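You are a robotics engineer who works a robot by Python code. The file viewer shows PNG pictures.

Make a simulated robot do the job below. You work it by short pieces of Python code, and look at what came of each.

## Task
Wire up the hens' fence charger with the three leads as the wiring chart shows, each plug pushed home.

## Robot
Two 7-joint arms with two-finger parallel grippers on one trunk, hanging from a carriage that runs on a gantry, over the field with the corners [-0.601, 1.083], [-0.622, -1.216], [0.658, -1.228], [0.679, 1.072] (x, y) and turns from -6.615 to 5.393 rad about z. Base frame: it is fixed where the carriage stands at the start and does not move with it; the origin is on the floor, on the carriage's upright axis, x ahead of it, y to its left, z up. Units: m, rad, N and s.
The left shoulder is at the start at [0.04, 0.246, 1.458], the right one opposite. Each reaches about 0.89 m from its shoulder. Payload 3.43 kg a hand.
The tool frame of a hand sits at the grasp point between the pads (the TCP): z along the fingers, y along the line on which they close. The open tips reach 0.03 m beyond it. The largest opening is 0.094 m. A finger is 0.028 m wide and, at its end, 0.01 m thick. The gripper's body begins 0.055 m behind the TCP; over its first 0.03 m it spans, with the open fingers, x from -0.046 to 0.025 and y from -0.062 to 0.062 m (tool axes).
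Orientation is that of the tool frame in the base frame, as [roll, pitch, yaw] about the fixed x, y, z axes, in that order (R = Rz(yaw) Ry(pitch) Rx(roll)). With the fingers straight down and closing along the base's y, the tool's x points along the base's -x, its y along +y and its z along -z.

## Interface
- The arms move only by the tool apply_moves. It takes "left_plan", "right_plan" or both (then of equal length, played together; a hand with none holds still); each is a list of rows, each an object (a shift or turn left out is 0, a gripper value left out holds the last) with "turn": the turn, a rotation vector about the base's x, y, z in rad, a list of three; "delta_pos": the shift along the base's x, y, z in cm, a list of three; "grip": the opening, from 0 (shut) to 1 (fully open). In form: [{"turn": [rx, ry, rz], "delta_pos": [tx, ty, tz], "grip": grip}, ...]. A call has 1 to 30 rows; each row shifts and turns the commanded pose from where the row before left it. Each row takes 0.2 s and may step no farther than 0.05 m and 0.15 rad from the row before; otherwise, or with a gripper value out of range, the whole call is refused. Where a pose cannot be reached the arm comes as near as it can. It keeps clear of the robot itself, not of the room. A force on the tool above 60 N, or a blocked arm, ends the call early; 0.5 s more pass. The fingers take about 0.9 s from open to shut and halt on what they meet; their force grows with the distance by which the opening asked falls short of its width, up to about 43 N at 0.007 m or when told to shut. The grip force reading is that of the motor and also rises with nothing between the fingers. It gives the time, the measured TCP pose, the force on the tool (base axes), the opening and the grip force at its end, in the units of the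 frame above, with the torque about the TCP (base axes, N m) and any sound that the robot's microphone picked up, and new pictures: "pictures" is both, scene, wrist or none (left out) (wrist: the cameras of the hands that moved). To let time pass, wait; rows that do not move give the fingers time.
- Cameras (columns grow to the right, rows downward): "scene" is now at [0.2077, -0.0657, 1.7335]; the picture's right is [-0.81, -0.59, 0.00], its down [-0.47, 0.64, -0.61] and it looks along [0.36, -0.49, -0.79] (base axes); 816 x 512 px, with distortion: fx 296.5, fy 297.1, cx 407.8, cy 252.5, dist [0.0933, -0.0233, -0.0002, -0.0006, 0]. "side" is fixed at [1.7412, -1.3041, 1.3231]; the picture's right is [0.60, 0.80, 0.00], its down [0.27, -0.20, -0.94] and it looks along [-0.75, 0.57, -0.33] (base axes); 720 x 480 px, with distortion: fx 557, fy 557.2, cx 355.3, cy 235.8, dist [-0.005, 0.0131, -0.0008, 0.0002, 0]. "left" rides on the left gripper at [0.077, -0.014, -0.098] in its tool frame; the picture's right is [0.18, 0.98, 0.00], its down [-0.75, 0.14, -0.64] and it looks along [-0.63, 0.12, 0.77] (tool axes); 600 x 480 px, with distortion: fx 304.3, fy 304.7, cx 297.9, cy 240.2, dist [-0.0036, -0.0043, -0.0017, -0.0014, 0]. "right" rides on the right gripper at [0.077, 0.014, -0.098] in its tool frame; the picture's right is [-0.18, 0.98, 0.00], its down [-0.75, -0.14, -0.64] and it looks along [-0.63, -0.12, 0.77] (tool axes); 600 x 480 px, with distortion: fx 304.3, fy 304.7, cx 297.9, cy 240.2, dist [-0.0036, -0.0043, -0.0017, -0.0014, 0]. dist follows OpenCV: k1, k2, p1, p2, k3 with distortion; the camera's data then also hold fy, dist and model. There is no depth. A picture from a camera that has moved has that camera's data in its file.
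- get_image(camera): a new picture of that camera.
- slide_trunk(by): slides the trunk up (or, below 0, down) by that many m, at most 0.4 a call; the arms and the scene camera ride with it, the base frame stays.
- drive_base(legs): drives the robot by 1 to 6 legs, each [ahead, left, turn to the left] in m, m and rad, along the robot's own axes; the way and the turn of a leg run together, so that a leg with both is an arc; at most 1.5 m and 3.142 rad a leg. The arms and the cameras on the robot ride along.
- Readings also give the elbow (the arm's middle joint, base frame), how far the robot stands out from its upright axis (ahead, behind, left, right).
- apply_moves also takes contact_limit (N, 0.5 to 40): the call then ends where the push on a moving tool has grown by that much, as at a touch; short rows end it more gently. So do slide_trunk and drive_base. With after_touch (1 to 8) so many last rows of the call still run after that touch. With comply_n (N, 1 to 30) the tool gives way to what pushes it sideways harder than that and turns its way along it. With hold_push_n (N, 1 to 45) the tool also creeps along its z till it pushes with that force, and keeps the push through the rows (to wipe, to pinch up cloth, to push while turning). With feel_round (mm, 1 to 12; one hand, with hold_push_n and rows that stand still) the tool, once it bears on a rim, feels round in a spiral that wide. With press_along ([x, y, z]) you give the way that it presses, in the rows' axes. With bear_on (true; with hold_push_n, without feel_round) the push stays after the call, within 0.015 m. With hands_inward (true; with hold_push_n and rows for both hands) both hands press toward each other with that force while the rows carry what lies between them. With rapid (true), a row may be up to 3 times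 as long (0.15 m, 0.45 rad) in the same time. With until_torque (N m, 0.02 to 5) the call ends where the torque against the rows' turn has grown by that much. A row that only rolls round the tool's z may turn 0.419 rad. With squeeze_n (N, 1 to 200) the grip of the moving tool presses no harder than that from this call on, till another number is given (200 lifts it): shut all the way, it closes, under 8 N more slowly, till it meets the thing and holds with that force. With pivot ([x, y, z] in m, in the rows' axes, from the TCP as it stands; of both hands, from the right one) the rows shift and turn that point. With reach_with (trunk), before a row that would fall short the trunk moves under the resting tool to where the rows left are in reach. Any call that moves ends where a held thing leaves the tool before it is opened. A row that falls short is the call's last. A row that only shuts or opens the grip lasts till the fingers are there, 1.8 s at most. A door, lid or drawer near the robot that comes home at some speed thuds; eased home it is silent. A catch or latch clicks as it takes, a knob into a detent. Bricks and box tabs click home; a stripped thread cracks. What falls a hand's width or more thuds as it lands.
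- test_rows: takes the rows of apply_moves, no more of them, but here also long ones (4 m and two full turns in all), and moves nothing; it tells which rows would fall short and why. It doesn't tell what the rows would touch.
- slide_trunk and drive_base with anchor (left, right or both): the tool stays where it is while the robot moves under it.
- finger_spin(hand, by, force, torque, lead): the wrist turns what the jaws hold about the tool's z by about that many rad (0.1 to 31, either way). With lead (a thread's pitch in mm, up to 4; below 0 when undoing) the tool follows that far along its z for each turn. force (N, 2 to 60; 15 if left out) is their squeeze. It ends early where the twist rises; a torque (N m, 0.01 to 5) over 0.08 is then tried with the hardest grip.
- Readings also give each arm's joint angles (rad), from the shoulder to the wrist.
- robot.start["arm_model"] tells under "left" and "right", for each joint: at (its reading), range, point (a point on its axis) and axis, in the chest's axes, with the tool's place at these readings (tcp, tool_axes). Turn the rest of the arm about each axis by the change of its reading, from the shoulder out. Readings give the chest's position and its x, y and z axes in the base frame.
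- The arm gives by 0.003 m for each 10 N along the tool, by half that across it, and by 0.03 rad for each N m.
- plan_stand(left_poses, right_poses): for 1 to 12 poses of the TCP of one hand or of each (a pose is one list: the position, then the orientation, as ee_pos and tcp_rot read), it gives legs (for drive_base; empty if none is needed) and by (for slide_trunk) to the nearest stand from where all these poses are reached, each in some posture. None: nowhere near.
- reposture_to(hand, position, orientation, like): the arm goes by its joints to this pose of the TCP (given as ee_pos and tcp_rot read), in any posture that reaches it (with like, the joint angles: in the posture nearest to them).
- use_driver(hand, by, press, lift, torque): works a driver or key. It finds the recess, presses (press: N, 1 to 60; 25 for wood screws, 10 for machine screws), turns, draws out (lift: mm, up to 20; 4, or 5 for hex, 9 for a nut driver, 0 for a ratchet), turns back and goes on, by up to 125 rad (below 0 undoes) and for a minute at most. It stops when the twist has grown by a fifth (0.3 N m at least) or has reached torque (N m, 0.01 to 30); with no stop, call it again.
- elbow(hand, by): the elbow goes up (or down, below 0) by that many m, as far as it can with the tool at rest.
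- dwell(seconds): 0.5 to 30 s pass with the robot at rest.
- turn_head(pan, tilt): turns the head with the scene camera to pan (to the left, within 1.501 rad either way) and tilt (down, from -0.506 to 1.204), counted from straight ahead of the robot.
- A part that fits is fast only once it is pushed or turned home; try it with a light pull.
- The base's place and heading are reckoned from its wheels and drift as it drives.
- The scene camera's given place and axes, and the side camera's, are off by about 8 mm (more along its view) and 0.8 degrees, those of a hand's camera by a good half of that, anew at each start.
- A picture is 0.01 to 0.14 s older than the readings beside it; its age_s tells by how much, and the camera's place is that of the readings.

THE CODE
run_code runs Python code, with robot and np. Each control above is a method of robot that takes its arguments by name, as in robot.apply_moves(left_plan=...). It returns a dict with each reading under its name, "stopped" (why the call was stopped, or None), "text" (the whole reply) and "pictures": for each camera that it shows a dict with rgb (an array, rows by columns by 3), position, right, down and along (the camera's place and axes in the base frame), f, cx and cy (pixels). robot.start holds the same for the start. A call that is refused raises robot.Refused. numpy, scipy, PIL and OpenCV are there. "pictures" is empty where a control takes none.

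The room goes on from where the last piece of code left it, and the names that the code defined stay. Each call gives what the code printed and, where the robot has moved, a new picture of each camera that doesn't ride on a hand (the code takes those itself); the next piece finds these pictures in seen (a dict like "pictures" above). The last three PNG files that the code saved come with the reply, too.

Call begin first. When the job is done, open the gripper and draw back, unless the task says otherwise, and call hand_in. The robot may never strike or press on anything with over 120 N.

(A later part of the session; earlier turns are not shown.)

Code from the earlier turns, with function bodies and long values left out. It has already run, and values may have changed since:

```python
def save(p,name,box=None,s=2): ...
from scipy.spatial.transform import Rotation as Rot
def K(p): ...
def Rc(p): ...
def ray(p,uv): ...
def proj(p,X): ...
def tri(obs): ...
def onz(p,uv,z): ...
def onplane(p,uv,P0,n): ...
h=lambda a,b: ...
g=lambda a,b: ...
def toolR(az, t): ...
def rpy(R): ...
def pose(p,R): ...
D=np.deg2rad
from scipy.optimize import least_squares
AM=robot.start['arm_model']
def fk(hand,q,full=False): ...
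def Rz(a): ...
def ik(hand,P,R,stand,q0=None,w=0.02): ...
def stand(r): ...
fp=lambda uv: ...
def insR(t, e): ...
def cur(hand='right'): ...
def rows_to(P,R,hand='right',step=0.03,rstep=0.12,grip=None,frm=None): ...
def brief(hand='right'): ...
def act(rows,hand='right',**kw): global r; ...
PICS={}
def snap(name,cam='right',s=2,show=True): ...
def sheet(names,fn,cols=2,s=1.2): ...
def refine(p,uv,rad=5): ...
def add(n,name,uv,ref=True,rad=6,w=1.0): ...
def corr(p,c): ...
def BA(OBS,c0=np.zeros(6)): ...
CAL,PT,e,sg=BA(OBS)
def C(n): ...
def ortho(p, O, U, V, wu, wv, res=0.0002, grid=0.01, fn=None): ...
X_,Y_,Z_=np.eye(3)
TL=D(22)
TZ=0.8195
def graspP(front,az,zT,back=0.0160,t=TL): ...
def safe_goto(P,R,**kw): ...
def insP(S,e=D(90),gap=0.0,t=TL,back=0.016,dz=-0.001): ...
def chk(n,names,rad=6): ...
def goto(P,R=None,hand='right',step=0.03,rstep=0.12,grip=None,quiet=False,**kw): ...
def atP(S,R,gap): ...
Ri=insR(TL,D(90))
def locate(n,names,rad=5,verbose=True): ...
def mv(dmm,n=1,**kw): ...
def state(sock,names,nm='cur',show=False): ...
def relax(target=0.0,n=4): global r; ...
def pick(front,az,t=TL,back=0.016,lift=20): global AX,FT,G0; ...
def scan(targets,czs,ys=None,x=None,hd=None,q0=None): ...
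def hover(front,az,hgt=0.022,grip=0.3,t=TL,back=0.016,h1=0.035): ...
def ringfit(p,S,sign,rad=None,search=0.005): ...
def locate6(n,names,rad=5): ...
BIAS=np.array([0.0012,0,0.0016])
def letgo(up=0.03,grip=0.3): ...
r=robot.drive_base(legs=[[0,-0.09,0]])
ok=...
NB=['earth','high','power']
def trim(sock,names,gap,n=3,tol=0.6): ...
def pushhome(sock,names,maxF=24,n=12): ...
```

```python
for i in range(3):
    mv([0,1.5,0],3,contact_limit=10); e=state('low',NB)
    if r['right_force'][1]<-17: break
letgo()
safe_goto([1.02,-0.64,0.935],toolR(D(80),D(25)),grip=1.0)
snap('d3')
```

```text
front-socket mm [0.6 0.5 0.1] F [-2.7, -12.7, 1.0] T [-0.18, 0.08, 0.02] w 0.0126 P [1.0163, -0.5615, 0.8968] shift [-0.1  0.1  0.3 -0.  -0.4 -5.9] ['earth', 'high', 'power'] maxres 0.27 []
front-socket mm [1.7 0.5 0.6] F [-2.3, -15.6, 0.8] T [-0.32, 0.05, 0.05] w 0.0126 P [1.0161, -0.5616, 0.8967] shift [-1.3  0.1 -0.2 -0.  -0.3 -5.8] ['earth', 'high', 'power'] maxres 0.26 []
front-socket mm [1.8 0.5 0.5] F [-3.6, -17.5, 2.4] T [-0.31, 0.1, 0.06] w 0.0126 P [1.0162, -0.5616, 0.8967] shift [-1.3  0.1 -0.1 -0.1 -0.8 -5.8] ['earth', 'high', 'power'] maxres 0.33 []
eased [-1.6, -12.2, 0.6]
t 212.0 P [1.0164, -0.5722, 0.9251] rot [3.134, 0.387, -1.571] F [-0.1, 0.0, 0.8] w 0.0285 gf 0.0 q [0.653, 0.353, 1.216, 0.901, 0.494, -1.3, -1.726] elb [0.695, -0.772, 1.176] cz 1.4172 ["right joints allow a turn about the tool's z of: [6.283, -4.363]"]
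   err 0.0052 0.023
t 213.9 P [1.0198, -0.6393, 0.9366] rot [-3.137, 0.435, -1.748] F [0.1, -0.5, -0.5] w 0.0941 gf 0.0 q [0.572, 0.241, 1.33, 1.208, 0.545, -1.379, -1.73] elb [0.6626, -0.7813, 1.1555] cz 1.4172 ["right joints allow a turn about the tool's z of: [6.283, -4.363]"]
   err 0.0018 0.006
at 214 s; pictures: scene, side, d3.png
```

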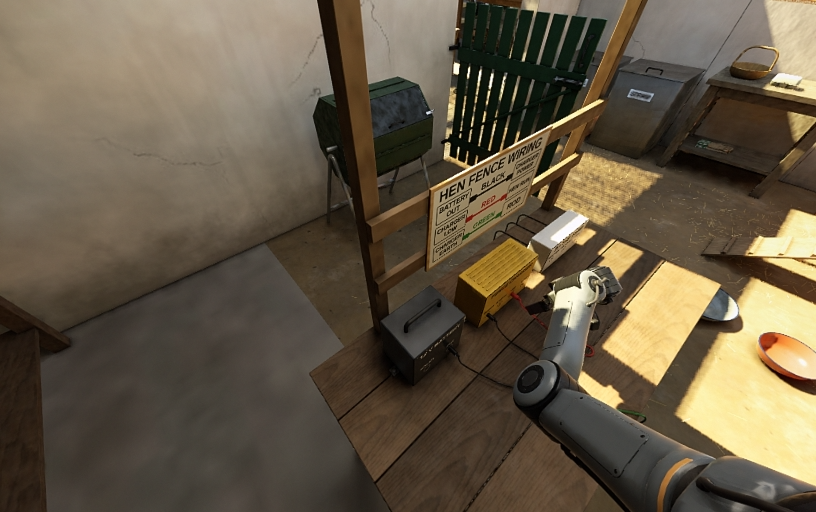

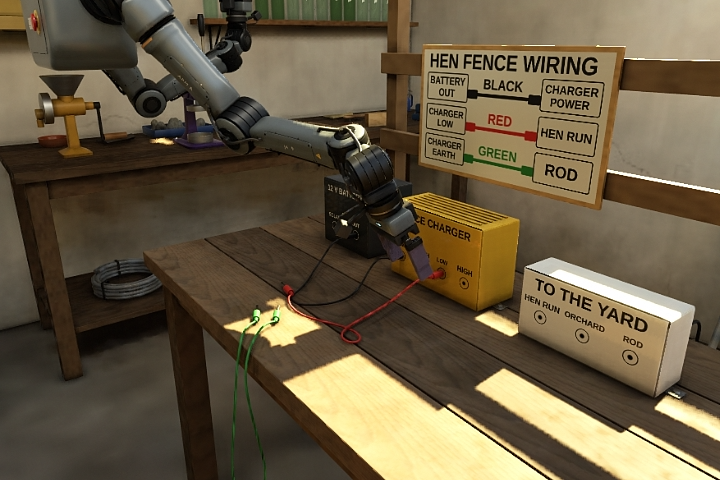

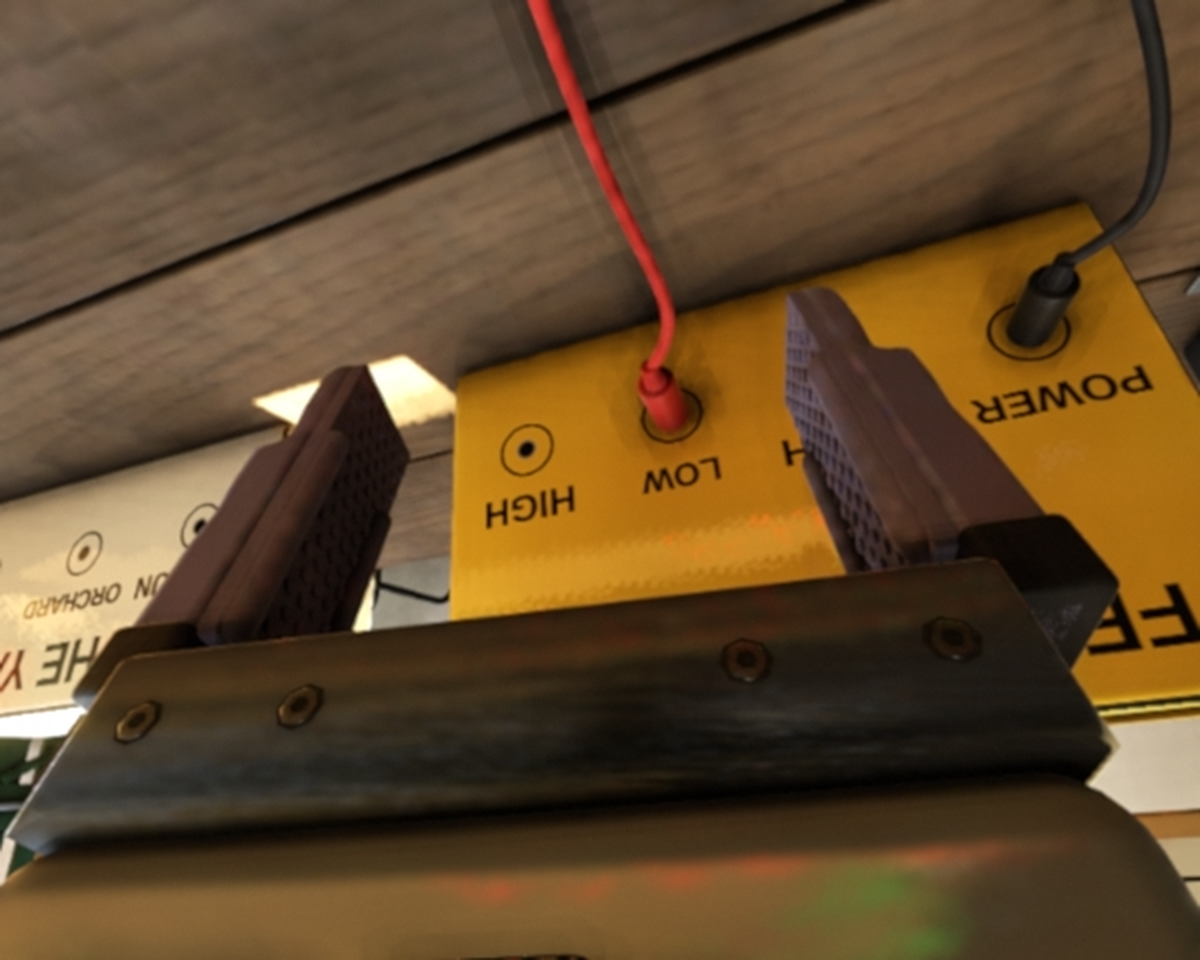

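```python
Rm45=insR(TL,D(45)); PM=np.array([1.10,-0.74,0.96])
q=r['right_joint angles']
for st in [(0.30,-0.997,D(89.5),1.417),(0.30,-0.997,D(89.5),1.28),(0.30,-0.88,D(89.5),1.28),(0.30,-0.78,D(89.5),1.28),(0.30,-0.78,D(89.5),1.15)]:
    q,ep,er,pts=ik('right',PM,Rm45,st,q);print(st,np.round(q,2),round(ep,3),round(er,2),pts[3],pts[5])
PT['rod']=np.array([1.412,-0.540,0.870]);PT['orch']=np.array([1.331,-0.540,0.870])
for st in [(0.315,-0.76,D(89.5),1.15),(0.315,-0.76,D(89.5),1.10),(0.315,-0.72,D(89.5),1.10),(0.315,-0.76,D(89.5),1.05)]:
  for e_ in (15,20,25,30):
    R=insR(TL,D(e_));o=[]
    for gap in (0.04,0):
        q2,ep,er,pts=ik('right',atP(PT['rod'],R,gap),R,st,q);o.append('%s %.3f %.2f d=%.3f'%(np.round(q2,2),ep,er,np.linalg.norm(pts[5]-pts[1])))
    print(st[1],st[3],e_,' | '.join(o),pts[3])
```

```text
(0.3, -0.997, np.float64(1.562069680534925), 1.417) [ 0.04  0.18  1.25  1.46 -0.25 -0.78 -1.16] 0.0 0.0 [ 0.6376 -0.9377  1.0899] [ 0.9754 -0.8112  1.0845]
(0.3, -0.997, np.float64(1.562069680534925), 1.28) [-0.15  0.37  1.2   1.73 -0.64 -1.04 -0.54] 0.0 0.0 [ 0.6971 -0.9946  0.977 ] [ 0.9754 -0.8112  1.0845]
(0.3, -0.88, np.float64(1.562069680534925), 1.28) [-0.4   0.34  1.44  1.78 -0.95 -0.84 -0.29] 0.0 0.0 [ 0.6883 -0.9607  0.9943] [ 0.9754 -0.8112  1.0845]
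(0.3, -0.78, np.float64(1.562069680534925), 1.28) [-0.61  0.29  1.6   1.75 -1.03 -0.62 -0.25] 0.0 0.0 [ 0.6703 -0.9248  1.021 ] [ 0.9754 -0.8112  1.0845]
(0.3, -0.78, np.float64(1.562069680534925), 1.15) [-0.94  0.47  1.75  1.88 -1.25 -0.49  0.25] 0.0 0.0 [ 0.725  -0.98    0.9848] [ 0.9754 -0.8112  1.0844]
-0.76 1.15 15 [-0.24  1.08  0.97  0.46 -0.19  0.06 -0.75] 0.000 0.00 d=0.695 | [-0.15  1.15  0.58  0.4  -0.06  0.07 -0.46] 0.000 0.00 d=0.698 [ 0.8776 -0.7173  1.0242]
-0.76 1.15 20 [-0.28  1.12  0.97  0.44 -0.26  0.01 -0.67] 0.000 0.00 d=0.694 | [-0.18  1.2   0.53  0.4  -0.14  0.04 -0.34] 0.000 0.00 d=0.698 [ 0.8829 -0.7184  1.0386]
-0.76 1.15 25 [-0.35  1.21  0.78  0.39 -0.3   0.04 -0.39] 0.000 0.00 d=0.696 | [ 0.35  1.11  1.57  0.3  -0.24 -0.36 -1.81] 0.000 0.00 d=0.700 [ 0.879  -0.683   1.0341]
-0.76 1.15 30 [ 0.3   1.14  1.76  0.31 -0.23 -0.52 -1.91] 0.000 0.00 d=0.699 | [ 0.52  1.17  1.76  0.21 -0.06 -0.47 -2.18] 0.001 0.00 d=0.703 [ 0.886  -0.6789  1.0574]
-0.76 1.1 15 [-0.16  1.01  1.33  0.65 -0.34 -0.18 -1.1 ] 0.000 0.00 d=0.680 | [-0.08  1.04  1.16  0.62 -0.26 -0.17 -1.04] 0.000 0.00 d=0.684 [ 0.8675 -0.724   0.9513]
-0.76 1.1 20 [-0.15  1.04  1.36  0.62 -0.39 -0.27 -1.09] 0.000 0.00 d=0.681 | [-0.06  1.07  1.19  0.59 -0.33 -0.26 -1.03] 0.000 0.00 d=0.685 [ 0.8729 -0.7212  0.963 ]
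-0.76 1.1 25 [-0.11  1.09  1.4   0.56 -0.45 -0.36 -1.11] 0.000 0.00 d=0.684 | [ 0.01  1.12  1.23  0.52 -0.38 -0.35 -1.08] 0.000 0.00 d=0.687 [ 0.879 -0.713  0.978]
-0.76 1.1 30 [ 0.07  1.13  1.52  0.49 -0.42 -0.54 -1.36] 0.000 0.00 d=0.689 | [ 0.26  1.13  1.38  0.46 -0.33 -0.54 -1.44] 0.000 0.00 d=0.692 [ 0.8813 -0.6895  0.9886]
-0.72 1.1 15 [-0.25  0.99  1.46  0.65 -0.4  -0.16 -1.12] 0.000 0.00 d=0.678 | [-0.16  1.01  1.33  0.65 -0.34 -0.18 -1.1 ] 0.000 0.00 d=0.680 [ 0.8638 -0.7026  0.9451]
-0.72 1.1 20 [-0.24  1.03  1.5   0.61 -0.46 -0.26 -1.12] 0.000 0.00 d=0.679 | [-0.15  1.04  1.36  0.62 -0.39 -0.27 -1.09] 0.000 0.00 d=0.681 [ 0.8696 -0.6997  0.9566]
-0.72 1.1 25 [-0.22  1.09  1.55  0.55 -0.51 -0.36 -1.15] 0.000 0.00 d=0.682 | [-0.11  1.09  1.4   0.56 -0.45 -0.36 -1.11] 0.000 0.00 d=0.684 [ 0.8766 -0.6937  0.9721]
-0.72 1.1 30 [-0.04  1.13  1.69  0.48 -0.48 -0.55 -1.4 ] 0.000 0.00 d=0.687 | [ 0.07  1.13  1.52  0.49 -0.42 -0.54 -1.36] 0.000 0.00 d=0.689 [ 0.8814 -0.6748  0.9845]
-0.76 1.05 15 [-0.12  1.01  1.43  0.76 -0.39 -0.33 -1.17] 0.000 0.00 d=0.668 | [-0.05  1.03  1.27  0.74 -0.32 -0.32 -1.12] 0.000 0.00 d=0.672 [ 0.8676 -0.7224  0.9014]
-0.76 1.05 20 [-0.1   1.05  1.46  0.72 -0.44 -0.43 -1.16] 0.000 0.00 d=0.671 | [-0.02  1.07  1.29  0.7  -0.37 -0.41 -1.11] 0.000 0.00 d=0.675 [ 0.8734 -0.7187  0.9142]
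-0.76 1.05 25 [-0.05  1.1   1.48  0.66 -0.47 -0.52 -1.18] 0.000 0.00 d=0.675 | [ 0.04  1.12  1.31  0.64 -0.42 -0.5  -1.12] 0.000 0.00 d=0.679 [ 0.8798 -0.7123  0.9302]
-0.76 1.05 30 [ 0.07  1.15  1.52  0.59 -0.46 -0.65 -1.3 ] 0.000 0.00 d=0.681 | [ 0.2   1.16  1.34  0.56 -0.39 -0.63 -1.28] 0.000 0.00 d=0.685 [ 0.8844 -0.6965  0.946 ]
at 214 s; pictures: none, as the robot has not moved
```

```python
ok=safe_goto([1.04,-0.72,0.97],insR(TL,D(80)),grip=0.3,quiet=True) and safe_goto([1.12,-0.76,0.98],Rm45)
if ok:
    r=robot.drive_base(legs=[[0.235,0,0]],anchor='right'); brief(); print(r['robot x, y, heading'])
    ok=safe_goto([1.20,-0.72,0.99],insR(TL,D(38)))
```

```text
t 216.6 P [1.1206, -0.7594, 0.9807] rot [-2.317, 0.268, -1.289] F [0.9, 0.3, 0.5] w 0.0285 gf 0.0 q [0.632, 0.182, 1.772, 1.466, -0.044, -0.93, -2.154] elb [0.6407, -0.775, 1.1484] cz 1.4173 ["right joints allow a turn about the tool's z of: [6.283, -3.665]"]
   err 0.0011 0.003
t 221.8 P [1.1207, -0.7693, 0.9799] rot [-2.315, 0.266, -1.296] F [-0.2, -0.2, 0.6] w 0.0285 gf 0.0 q [0.536, 0.497, 2.381, 1.47, -0.546, -1.279, -2.222] elb [0.7325, -0.6102, 1.1576] cz 1.4177 []
[0.3037, -0.7687, 1.546]
t 223.0 P [1.2005, -0.7206, 0.9916] rot [-2.203, 0.237, -1.262] F [-0.3, 0.1, 0.0] w 0.0285 gf 0.0 q [0.485, 0.559, 2.231, 1.223, -0.426, -1.033, -2.241] elb [0.752, -0.6276, 1.1638] cz 1.4156 ["right joints allow a turn about the tool's z of: [6.283, -3.142]"]
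   err 0.0018 0.007
at 223 s; pictures: scene, side
```

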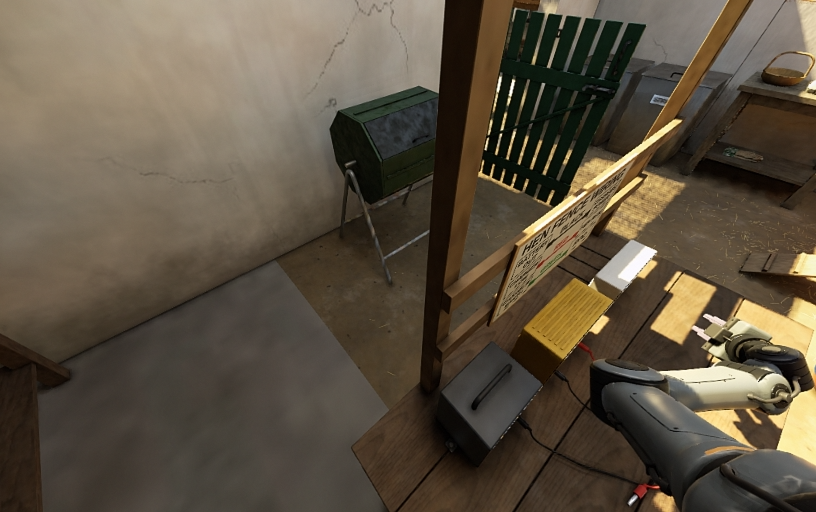

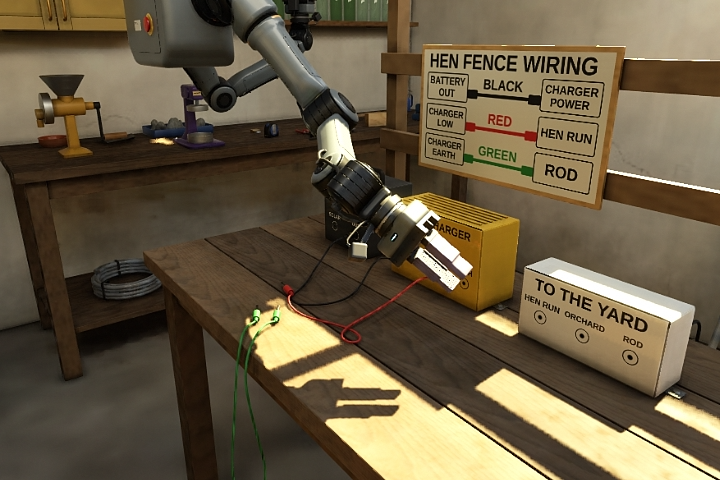

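```python
def ikE(P,R,st,q0,E,wE=0.3):
    x,y,hd,cz=st;hand='right'
    Pc=Rz(hd).T@(np.array(P)-[x,y,cz]);Rcc=Rz(hd).T@R;Ec=Rz(hd).T@(np.array(E)-[x,y,cz])
    rg=np.array(AM[hand]['range']);mid=rg.mean(1);hw=(rg[:,1]-rg[:,0])/2
    def f(q):
        p,r_,pts=fk(hand,q,True)
        return np.r_[(p-Pc)*30,Rot.from_matrix(r_@Rcc.T).as_rotvec()*6,0.05*((q-mid)/hw)**5,wE*(pts[3]-Ec)]
    s=least_squares(f,np.clip(q0,rg[:,0]+.02,rg[:,1]-.02),bounds=(rg[:,0]+.01,rg[:,1]-.01),max_nfev=150)
    e=f(s.x);p,r_,pts=fk(hand,s.x,True)
    return s.x,np.linalg.norm(e[:3])/30,np.linalg.norm(e[3:6])/6,(Rz(hd)@pts.T).T+[x,y,cz]
def jpath(q0,q1,st,n=8):
    for a in np.linspace(0,1,n):
        p,R,pts=fk('right',np.array(q0)*(1-a)+np.array(q1)*a,True);o=np.array([st[0],st[1],st[3]])
        print(round(a,2),Rz(st[2])@p+o,Rz(st[2])@pts[3]+o)
Pc,Rm=cur();st=stand(r)
q,ep,er,pts=ikE(Pc,Rm,st,[-0.3,0.4,1.2,1.2,-0.6,-0.3,-0.5],[0.78,-0.87,1.15]);print(np.round(q,2),ep,er,pts[3])
jpath(r['right_joint angles'],q,st)
```

```text
[-0.5   0.45  1.38  1.2  -0.57 -0.34 -0.7 ] 5.496325153167382e-06 2.054067997105916e-05 [ 0.7231 -0.8704  1.1569]
0.0 [ 1.2012 -0.7205  0.9911] [ 0.7538 -0.625   1.1641]
0.14 [ 1.2234 -0.7431  1.0187] [ 0.7507 -0.6577  1.1502]
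0.29 [ 1.2399 -0.7512  1.0424] [ 0.7472 -0.692   1.1404]
0.43 [ 1.2495 -0.7479  1.0575] [ 0.7432 -0.7273  1.1349]
0.57 [ 1.251  -0.7376  1.0604] [ 0.7389 -0.7632  1.1336]
0.71 [ 1.2437 -0.7259  1.0498] [ 0.7341 -0.7994  1.1369]
0.86 [ 1.2269 -0.7185  1.026 ] [ 0.7288 -0.8353  1.1446]
1.0 [ 1.2005 -0.7206  0.9916] [ 0.7231 -0.8704  1.1569]
at 223 s; pictures: none, as the robot has not moved
```

```python
r=robot.reposture_to(hand='right',position=Pc.tolist(),orientation=rpy(Rm),like=q.tolist()); brief()
r=robot.slide_trunk(by=-0.12,anchor='right'); brief()
if r['right_elbow'][2]>1.02 and r['right_elbow'][1]<-0.7:
    ok=safe_goto([1.28,-0.69,0.96],insR(TL,D(30)))
    snap('y1')
```

```text
t 225.8 P [1.2021, -0.7204, 0.9913] rot [-2.201, 0.237, -1.26] F [-0.2, 1.1, 0.5] w 0.0285 gf 0.2 q [-0.51, 0.452, 1.363, 1.201, -0.56, -0.33, -0.691] elb [0.725, -0.8729, 1.1589] cz 1.416 []
t 228.3 P [1.2006, -0.721, 0.9925] rot [-2.201, 0.236, -1.26] F [-0.2, -0.3, -0.1] w 0.0285 gf 0.0 q [-0.614, 0.499, 1.524, 1.449, -0.798, -0.508, -0.44] elb [0.738, -0.8983, 1.0662] cz 1.2978 []
t 229.7 P [1.2786, -0.6893, 0.9598] rot [-2.064, 0.193, -1.234] F [0.4, 0.1, -0.2] w 0.0285 gf 0.0 q [-0.517, 0.679, 1.346, 1.065, -0.487, -0.295, -0.679] elb [0.7861, -0.85, 1.0797] cz 1.2978 ["right joints allow a turn about the tool's z of: [6.283, -3.142]"]
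   err 0.0016 0.005
at 230 s; pictures: scene, side, y1.png
```

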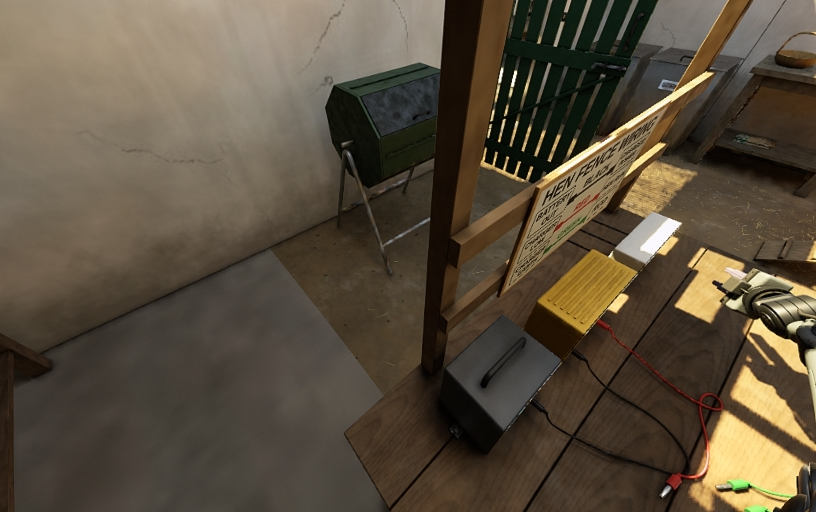

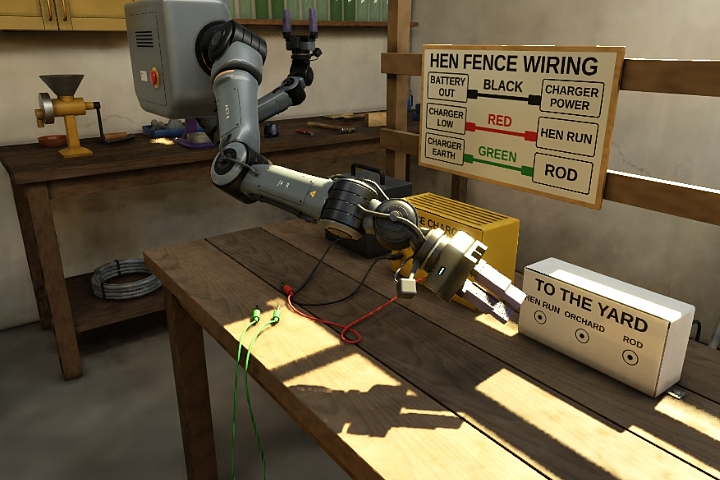

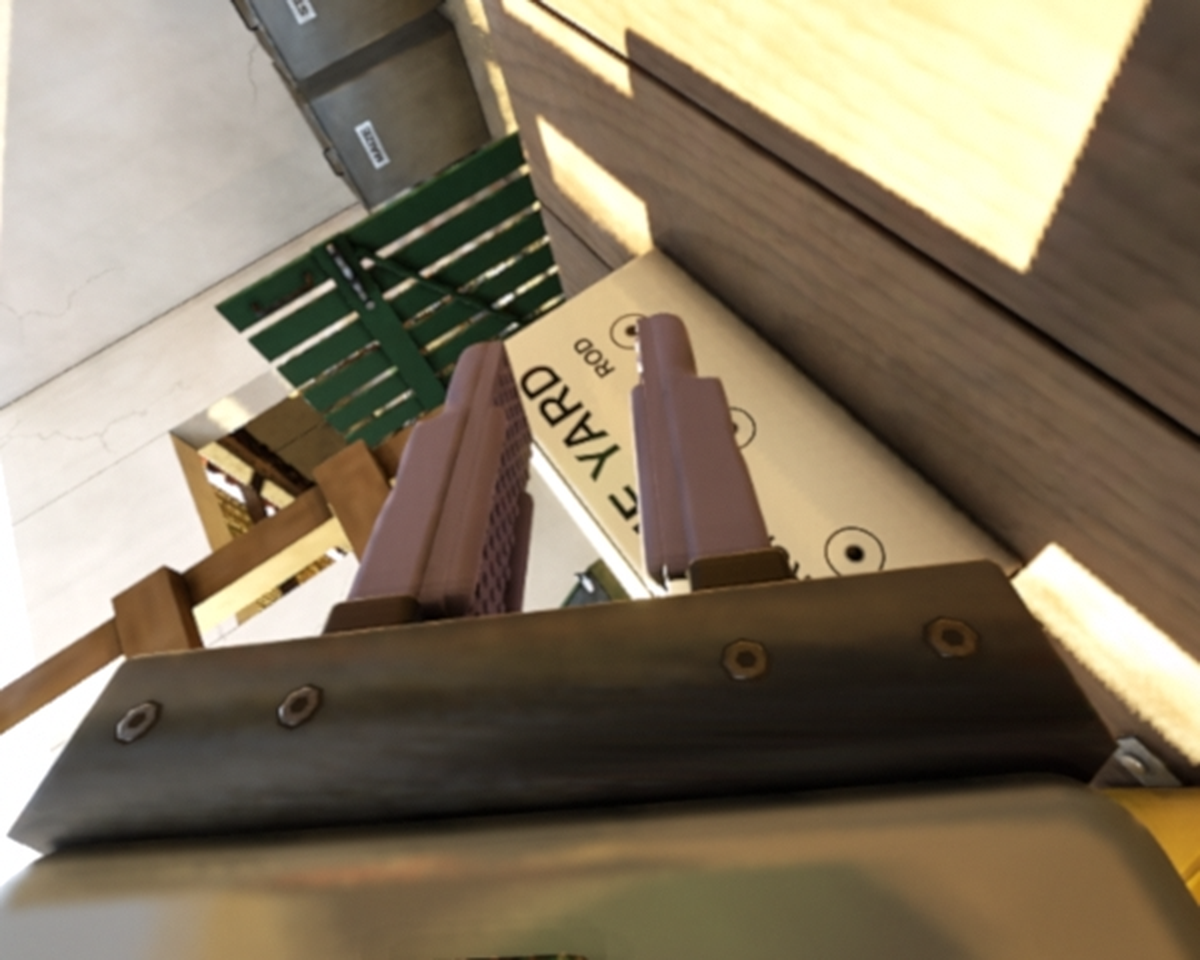

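```python
act([{'grip':1.0}]);snap('y1',show=False)
r=robot.drive_base(legs=[[0.005,-0.008,0.014]],anchor='right'); brief(); print(r['robot x, y, heading'])
r=robot.slide_trunk(by=-0.09,anchor='right'); brief()
ok=safe_goto([1.33,-0.65,0.93],insR(TL,D(28)))
snap('y2',show=False)
if ok and r['right_elbow'][2]>1.0 and r['right_elbow'][1]<-0.7:
    r=robot.slide_trunk(by=-0.08,anchor='right'); brief()
    safe_goto([1.36,-0.62,0.915],insR(TL,D(22))); snap('y3',show=False)
sheet(['y1','y2','y3'],'a.png',s=1.3)
```

```text
t 232.2 P [1.279, -0.6895, 0.9593] rot [-2.064, 0.193, -1.236] F [-0.5, -0.2, -0.8] w 0.0936 gf 0.2 q [-0.546, 0.644, 1.374, 1.103, -0.496, -0.298, -0.668] elb [0.7869, -0.8497, 1.078] cz 1.2965 []
[0.31, -0.7616, 1.566]
t 234.2 P [1.2798, -0.6895, 0.9596] rot [-2.064, 0.192, -1.236] F [-0.3, 0.7, 0.4] w 0.0936 gf 0.0 q [-0.62, 0.684, 1.518, 1.255, -0.656, -0.443, -0.541] elb [0.797, -0.867, 1.0101] cz 1.2086 []
t 235.4 P [1.3287, -0.6494, 0.9283] rot [-2.034, 0.177, -1.227] F [0.9, -0.5, 0.0] w 0.0936 gf 0.0 q [-0.517, 0.852, 1.339, 0.937, -0.482, -0.302, -0.646] elb [0.8313, -0.8187, 1.0323] cz 1.2085 ["right joints allow a turn about the tool's z of: [6.283, -3.142]"]
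   err 0.0022 0.005
t 237.3 P [1.3284, -0.6492, 0.9283] rot [-2.034, 0.176, -1.228] F [-1.1, 0.8, 0.6] w 0.0936 gf 0.0 q [-0.583, 0.895, 1.491, 1.052, -0.62, -0.438, -0.574] elb [0.8414, -0.8285, 0.9704] cz 1.1284 []
t 238.4 P [1.3592, -0.6199, 0.917] rot [-1.931, 0.142, -1.209] F [0.6, -0.5, -0.6] w 0.0936 gf 0.0 q [-0.497, 0.979, 1.314, 0.867, -0.417, -0.283, -0.663] elb [0.854, -0.7977, 0.9791] cz 1.1284 ["right joints allow a turn about the tool's z of: [6.283, -2.967]"]
   err 0.0022 0.004
at 238 s; pictures: scene, side, a.png
```

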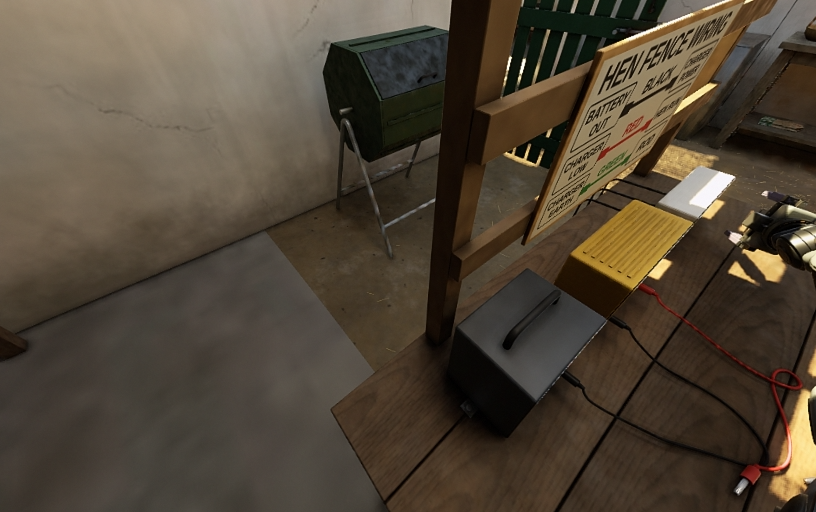

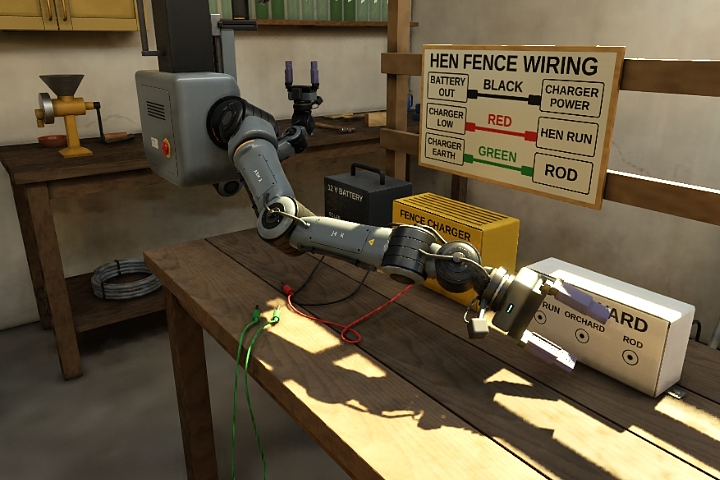

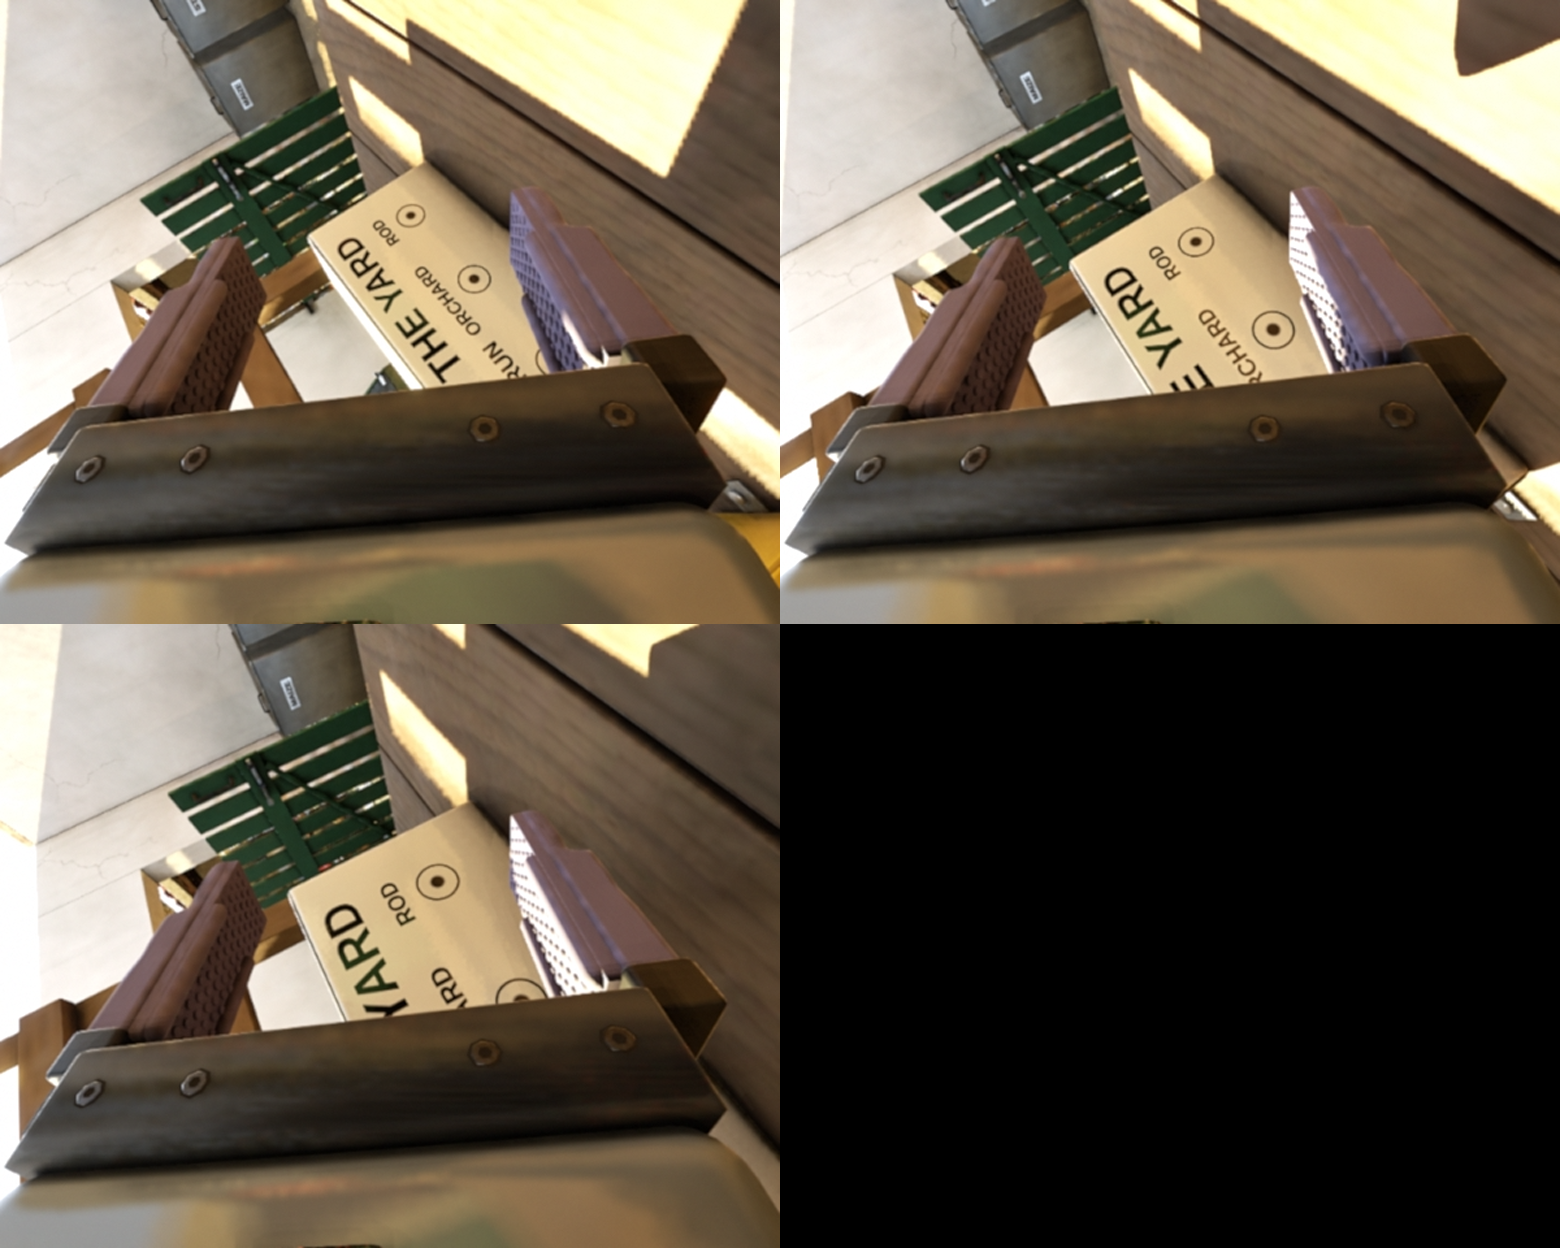

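```python
for i,(P,R) in enumerate([([1.375,-0.69,0.92],insR(D(30),D(25))),([1.33,-0.62,0.92],insR(D(35),D(35))),([1.31,-0.67,0.93],insR(D(40),D(35))),([1.32,-0.60,0.93],insR(D(15),D(25)))]):
    if safe_goto(P,R): snap('y%d'%(i+4),show=False)
    if r['right_elbow'][2]<0.93: break
sheet(['y4','y5','y6','y7'],'a.png',s=1.3)
```

```text
t 240.0 P [1.3762, -0.6917, 0.9201] rot [-1.953, 0.208, -1.092] F [0.6, 0.7, 0.5] w 0.0936 gf 0.0 q [-0.731, 1.187, 1.531, 0.349, -0.651, 0.113, -0.74] elb [0.8837, -0.794, 1.0553] cz 1.1284 ["right joints allow a turn about the tool's z of: [4.538, -2.967]"]
   err 0.0021 0.006
t 241.0 P [1.3286, -0.6193, 0.918] rot [-2.092, 0.336, -1.054] F [0.2, 0.5, 0.1] w 0.0936 gf 0.1 q [-0.607, 1.056, 1.518, 0.735, -0.827, -0.175, -0.548] elb [0.869, -0.8054, 1.0122] cz 1.1284 ["right joints allow a turn about the tool's z of: [6.283, -2.967]"]
   err 0.0025 0.004
t 241.8 P [1.3106, -0.672, 0.9313] rot [-2.057, 0.381, -0.968] F [1.1, -0.2, -1.3] w 0.0936 gf 0.0 q [-0.752, 1.0, 1.721, 0.731, -0.977, -0.066, -0.588] elb [0.8578, -0.8394, 1.0167] cz 1.1284 ["right joints allow a turn about the tool's z of: [6.283, -2.793]"]
   err 0.0025 0.007
t 243.1 P [1.3206, -0.5982, 0.9295] rot [-2.001, 0.107, -1.334] F [-0.8, -0.6, 0.3] w 0.0936 gf 0.1 q [-0.552, 0.904, 1.267, 1.176, -0.387, -0.607, -0.503] elb [0.8405, -0.8162, 0.966] cz 1.1274 ["right joints allow a turn about the tool's z of: [6.283, -2.967]"]
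   err 0.002 0.007
at 243 s; pictures: scene, side, a.png
```

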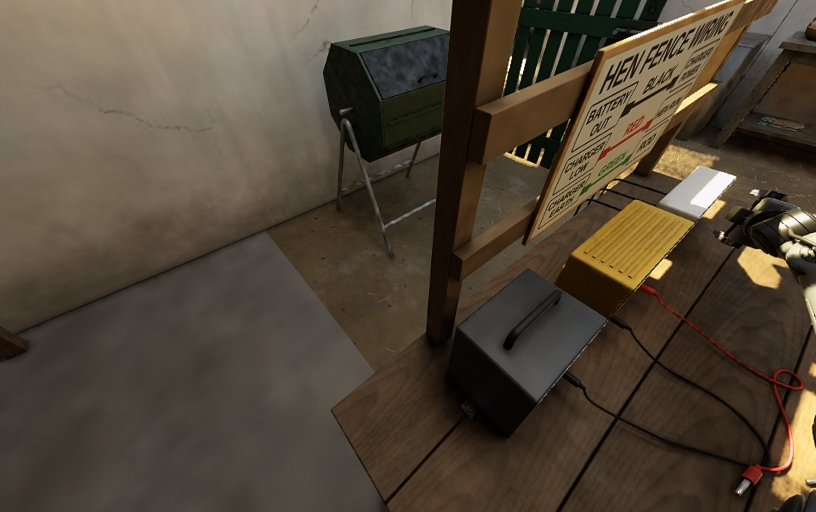

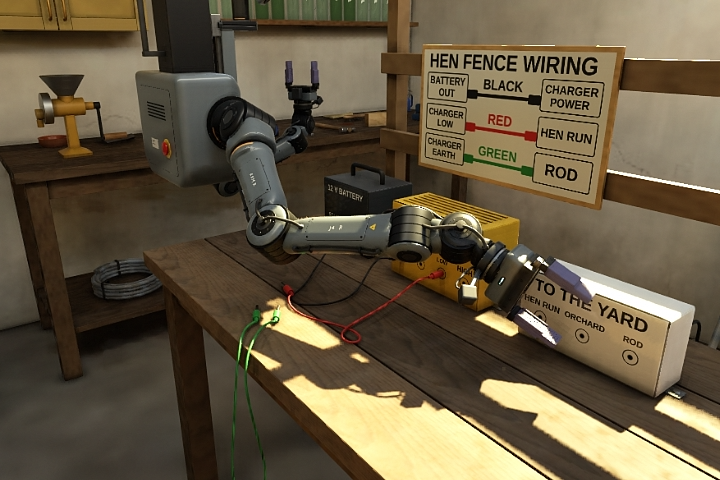

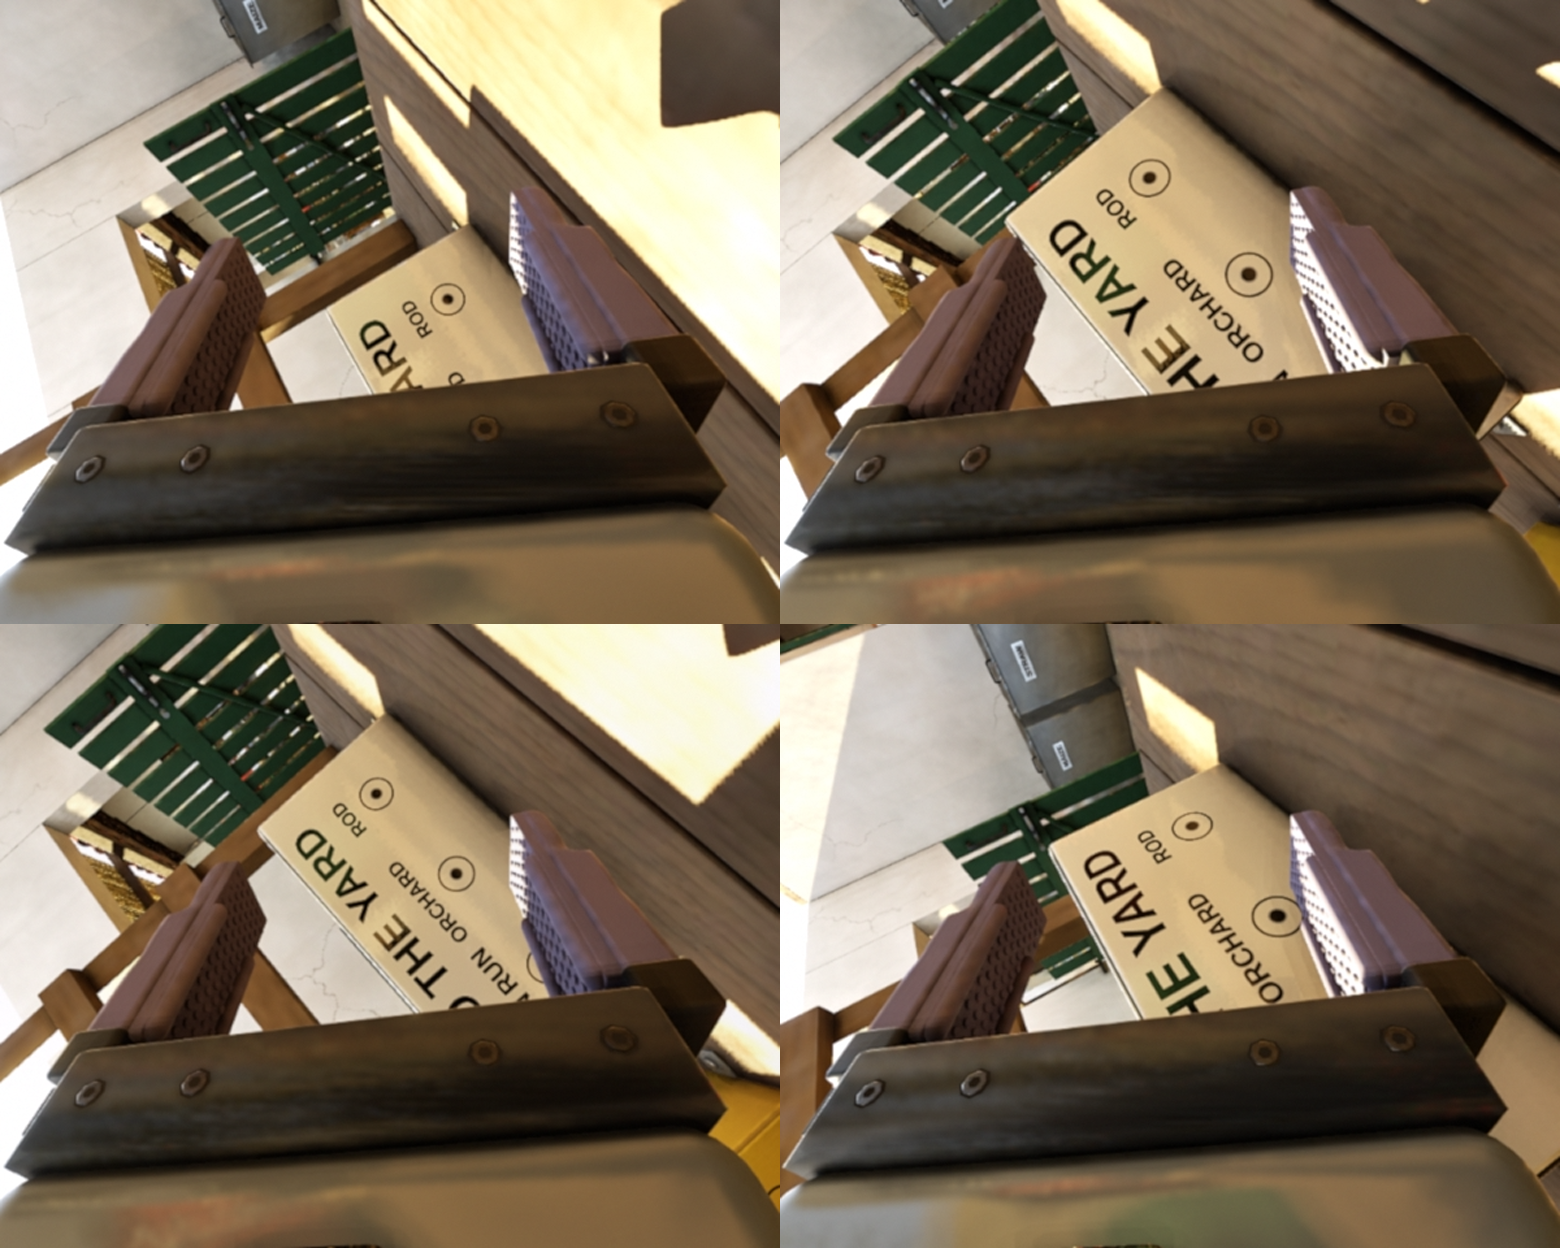

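```python
s_=1.3
obs=dict(rod=[('y2',(1195-780,242)),('y3',(437,881-624)),('y4',(447,298)),('y5',(1149-780,177)),('y6',(376,793-624)),('y7',(1192-780,825-624))],
 orch=[('y2',(1272-780,329)),('y5',(1248-780,274)),('y6',(455,873-624)),('y7',(1277-780,915-624))])
for k in obs:
    ob=[(C(n),refine(PICS[n],(u/s_,v/s_),5)) for n,(u,v) in obs[k]]
    X,res=tri(ob);print(k,X,res)
    print('  radii',[np.round(ringfit(p,onplane(p,uv,X,Y_),-1)[1][2]*1000,2) for p,uv in ob])
    PT[k]=X
print(PT['hen'], onplane(C('y1'),refine(PICS['y1'],(427,276),4),PT['orch'],Y_))
FT0=np.array([-0.0150,0,0.0347])
for e_ in (20,25):
    R=insR(TL,D(e_));FT=FT0
    print(e_,atP(PT['rod'],R,0),robot.test_rows(right_plan=rows_to(atP(PT['rod'],R,0.045),R)+[{'delta_pos':[0,1,0]}]*6)['text'])
    print(robot.test_rows(right_plan=rows_to(atP(PT['rod'],R,0.045)+[0.012,0,0],R)+[{'delta_pos':[0,1,0]}]*6)['text'])
```

```text
rod [ 1.4134 -0.5404  0.8695] [0.0004, 0.0009, 0.001, 0.0016, 0.0014, 0.0005]
  radii [np.float64(11.56), np.float64(11.54), np.float64(11.5), np.float64(11.49), np.float64(11.47), np.float64(11.58)]
orch [ 1.3313 -0.544   0.8711] [0.0006, 0.0006, 0.0009, 0.0003]
  radii [np.float64(11.32), np.float64(12.8), np.float64(11.26), np.float64(11.21)]
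[ 1.2504 -0.5416  0.871 ] [ 1.2518 -0.544   0.871 ]
20 [ 1.3884 -0.5673  0.8785] every row is in reach
right hand would fall short: row 4, 9 (row 4: the arm is stretched; short by 0.005 m and 0.0 rad; the last pose is in reach with the trunk moved by -0.05 m; with reach_with the robot looks for a place from which the rows are in reach)
25 [ 1.3893 -0.5673  0.8807] every row is in reach
right hand would fall short: row 4 (row 4: the arm is stretched; short by 0.009 m and 0.017 rad; the last pose is in reach with the trunk moved by -0.05 m; with reach_with the robot looks for a place from which the rows are in reach)
at 243 s; pictures: scene, side
```

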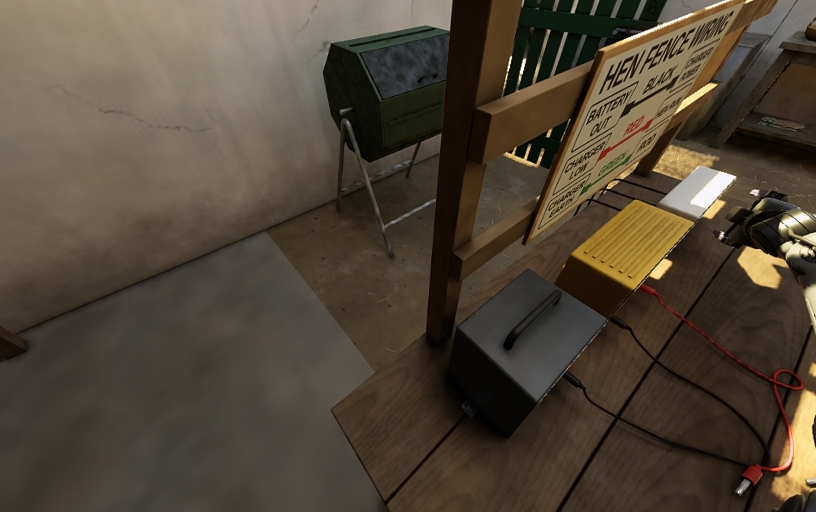

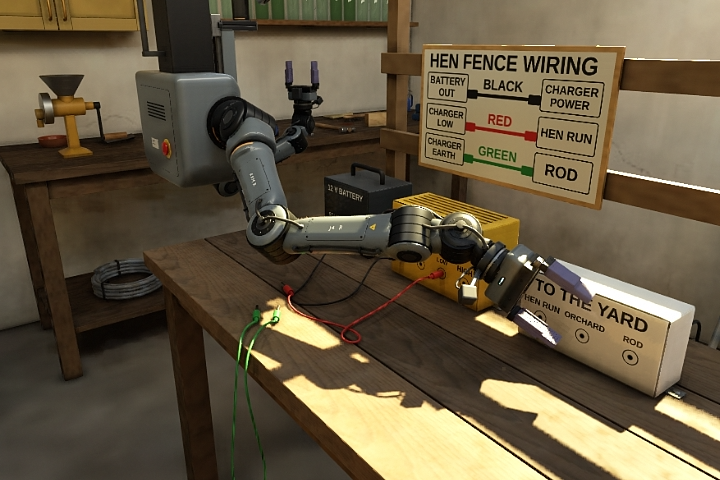

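```python
for k in obs:
    Xs=[onplane(C(n),refine(PICS[n],(u/s_,v/s_),5),[0,-0.541,0],Y_) for n,(u,v) in obs[k]];PT[k]=np.mean(Xs,0);print(k,PT[k],np.std(Xs,0))
PT['hen']=np.array([2*PT['orch'][0]-PT['rod'][0],-0.541,PT['orch'][2]]);print(PT['hen'])
safe_goto([1.31,-0.68,0.97],insR(TL,D(28)),grip=0.3)
r=robot.slide_trunk(by=0.16,anchor='right'); brief()
safe_goto([1.20,-0.74,0.99],insR(TL,D(38)))
r=robot.slide_trunk(by=0.13,anchor='right'); brief()
P,R=graspP([0.8855,-0.8485],D(150),TZ+0.006)
scan([(P,R),(P+[0,0,0.04],R)],[1.42,1.47,1.52],ys=[-0.76,-0.88,-1.0],q0=[0,0.3,1.4,1.3,-0.5,-1.7,-2.2])
```

```text
rod [ 1.413  -0.541   0.8696] [0.001  0.     0.0006]
orch [ 1.3323 -0.541   0.87  ] [0.0005 0.     0.0007]
[ 1.2515 -0.541   0.87  ]
t 244.6 P [1.3104, -0.6794, 0.97] rot [-2.025, 0.176, -1.227] F [0.7, 0.6, 1.2] w 0.0281 gf 0.0 q [-0.654, 0.852, 1.646, 1.182, -0.749, -0.501, -0.52] elb [0.8339, -0.8489, 0.9716] cz 1.1274 ["right joints allow a turn about the tool's z of: [6.283, -2.793]"]
   err 0.0007 0.004
t 247.6 P [1.3094, -0.6796, 0.9696] rot [-2.025, 0.178, -1.228] F [0.8, -0.4, 0.2] w 0.0281 gf 0.1 q [-0.511, 0.744, 1.37, 0.974, -0.469, -0.255, -0.719] elb [0.8098, -0.8311, 1.0832] cz 1.2868 []
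t 249.1 P [1.201, -0.7403, 0.9902] rot [-2.196, 0.236, -1.266] F [0.4, 0.7, 0.8] w 0.0281 gf 0.1 q [-0.668, 0.459, 1.592, 1.473, -0.84, -0.475, -0.419] elb [0.7363, -0.9062, 1.0597] cz 1.2868 ["right joints allow a turn about the tool's z of: [6.283, -2.967]"]
   err 0.0011 0.005
t 251.7 P [1.2027, -0.7396, 0.9884] rot [-2.194, 0.237, -1.262] F [1.3, 0.6, 0.6] w 0.0281 gf 0.0 q [-0.552, 0.414, 1.419, 1.208, -0.59, -0.297, -0.696] elb [0.723, -0.8779, 1.1622] cz 1.4156 []
-0.76 1.42 [ 0.    0.26  2.24  1.23 -0.69 -1.89 -2.54] 0.000 0.00 ez1.10 | [ 0.04  0.23  2.18  1.41 -0.45 -2.   -2.75] 0.000 0.00 ez1.10
-0.76 1.47 [-0.16  0.31  2.2   0.9  -1.   -1.66 -2.19] 0.000 0.00 ez1.16 | [-0.01  0.26  2.24  1.18 -0.74 -1.86 -2.5 ] 0.000 0.00 ez1.15
-0.76 1.52 [-0.37  0.43  1.89  0.46 -0.98 -1.22 -2.07] 0.000 0.00 ez1.25 | [-0.24  0.34  2.13  0.76 -1.12 -1.54 -2.03] 0.000 0.00 ez1.22
-0.88 1.42 [ 0.17  0.16  2.03  1.37 -0.64 -1.89 -2.4 ] 0.000 0.00 ez1.09 | [ 0.2   0.13  1.98  1.53 -0.45 -2.   -2.54] 0.000 0.00 ez1.09
-0.88 1.47 [ 0.07  0.21  2.01  1.12 -0.86 -1.72 -2.16] 0.000 0.00 ez1.14 | [ 0.16  0.17  2.03  1.33 -0.68 -1.86 -2.36] 0.000 0.00 ez1.14
-0.88 1.52 [-0.16  0.34  1.75  0.72 -1.06 -1.32 -1.81] 0.000 0.00 ez1.22 | [ 0.03  0.23  1.99  1.05 -0.91 -1.67 -2.09] 0.000 0.00 ez1.20
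-1.0 1.42 [ 0.26  0.11  1.8   1.37 -0.64 -1.84 -2.16] 0.000 0.00 ez1.10 | [ 0.3   0.08  1.77  1.52 -0.49 -1.95 -2.28] 0.000 0.00 ez1.10
-1.0 1.47 [ 0.16  0.19  1.77  1.11 -0.86 -1.66 -1.92] 0.000 0.00 ez1.15 | [ 0.25  0.13  1.81  1.32 -0.68 -1.81 -2.12] 0.000 0.00 ez1.15
-1.0 1.52 [-0.01  0.33  1.54  0.76 -0.99 -1.31 -1.67] 0.000 0.00 ez1.21 | [ 0.13  0.21  1.75  1.05 -0.9  -1.61 -1.86] 0.000 0.00 ez1.20
at 252 s; pictures: scene, side
```

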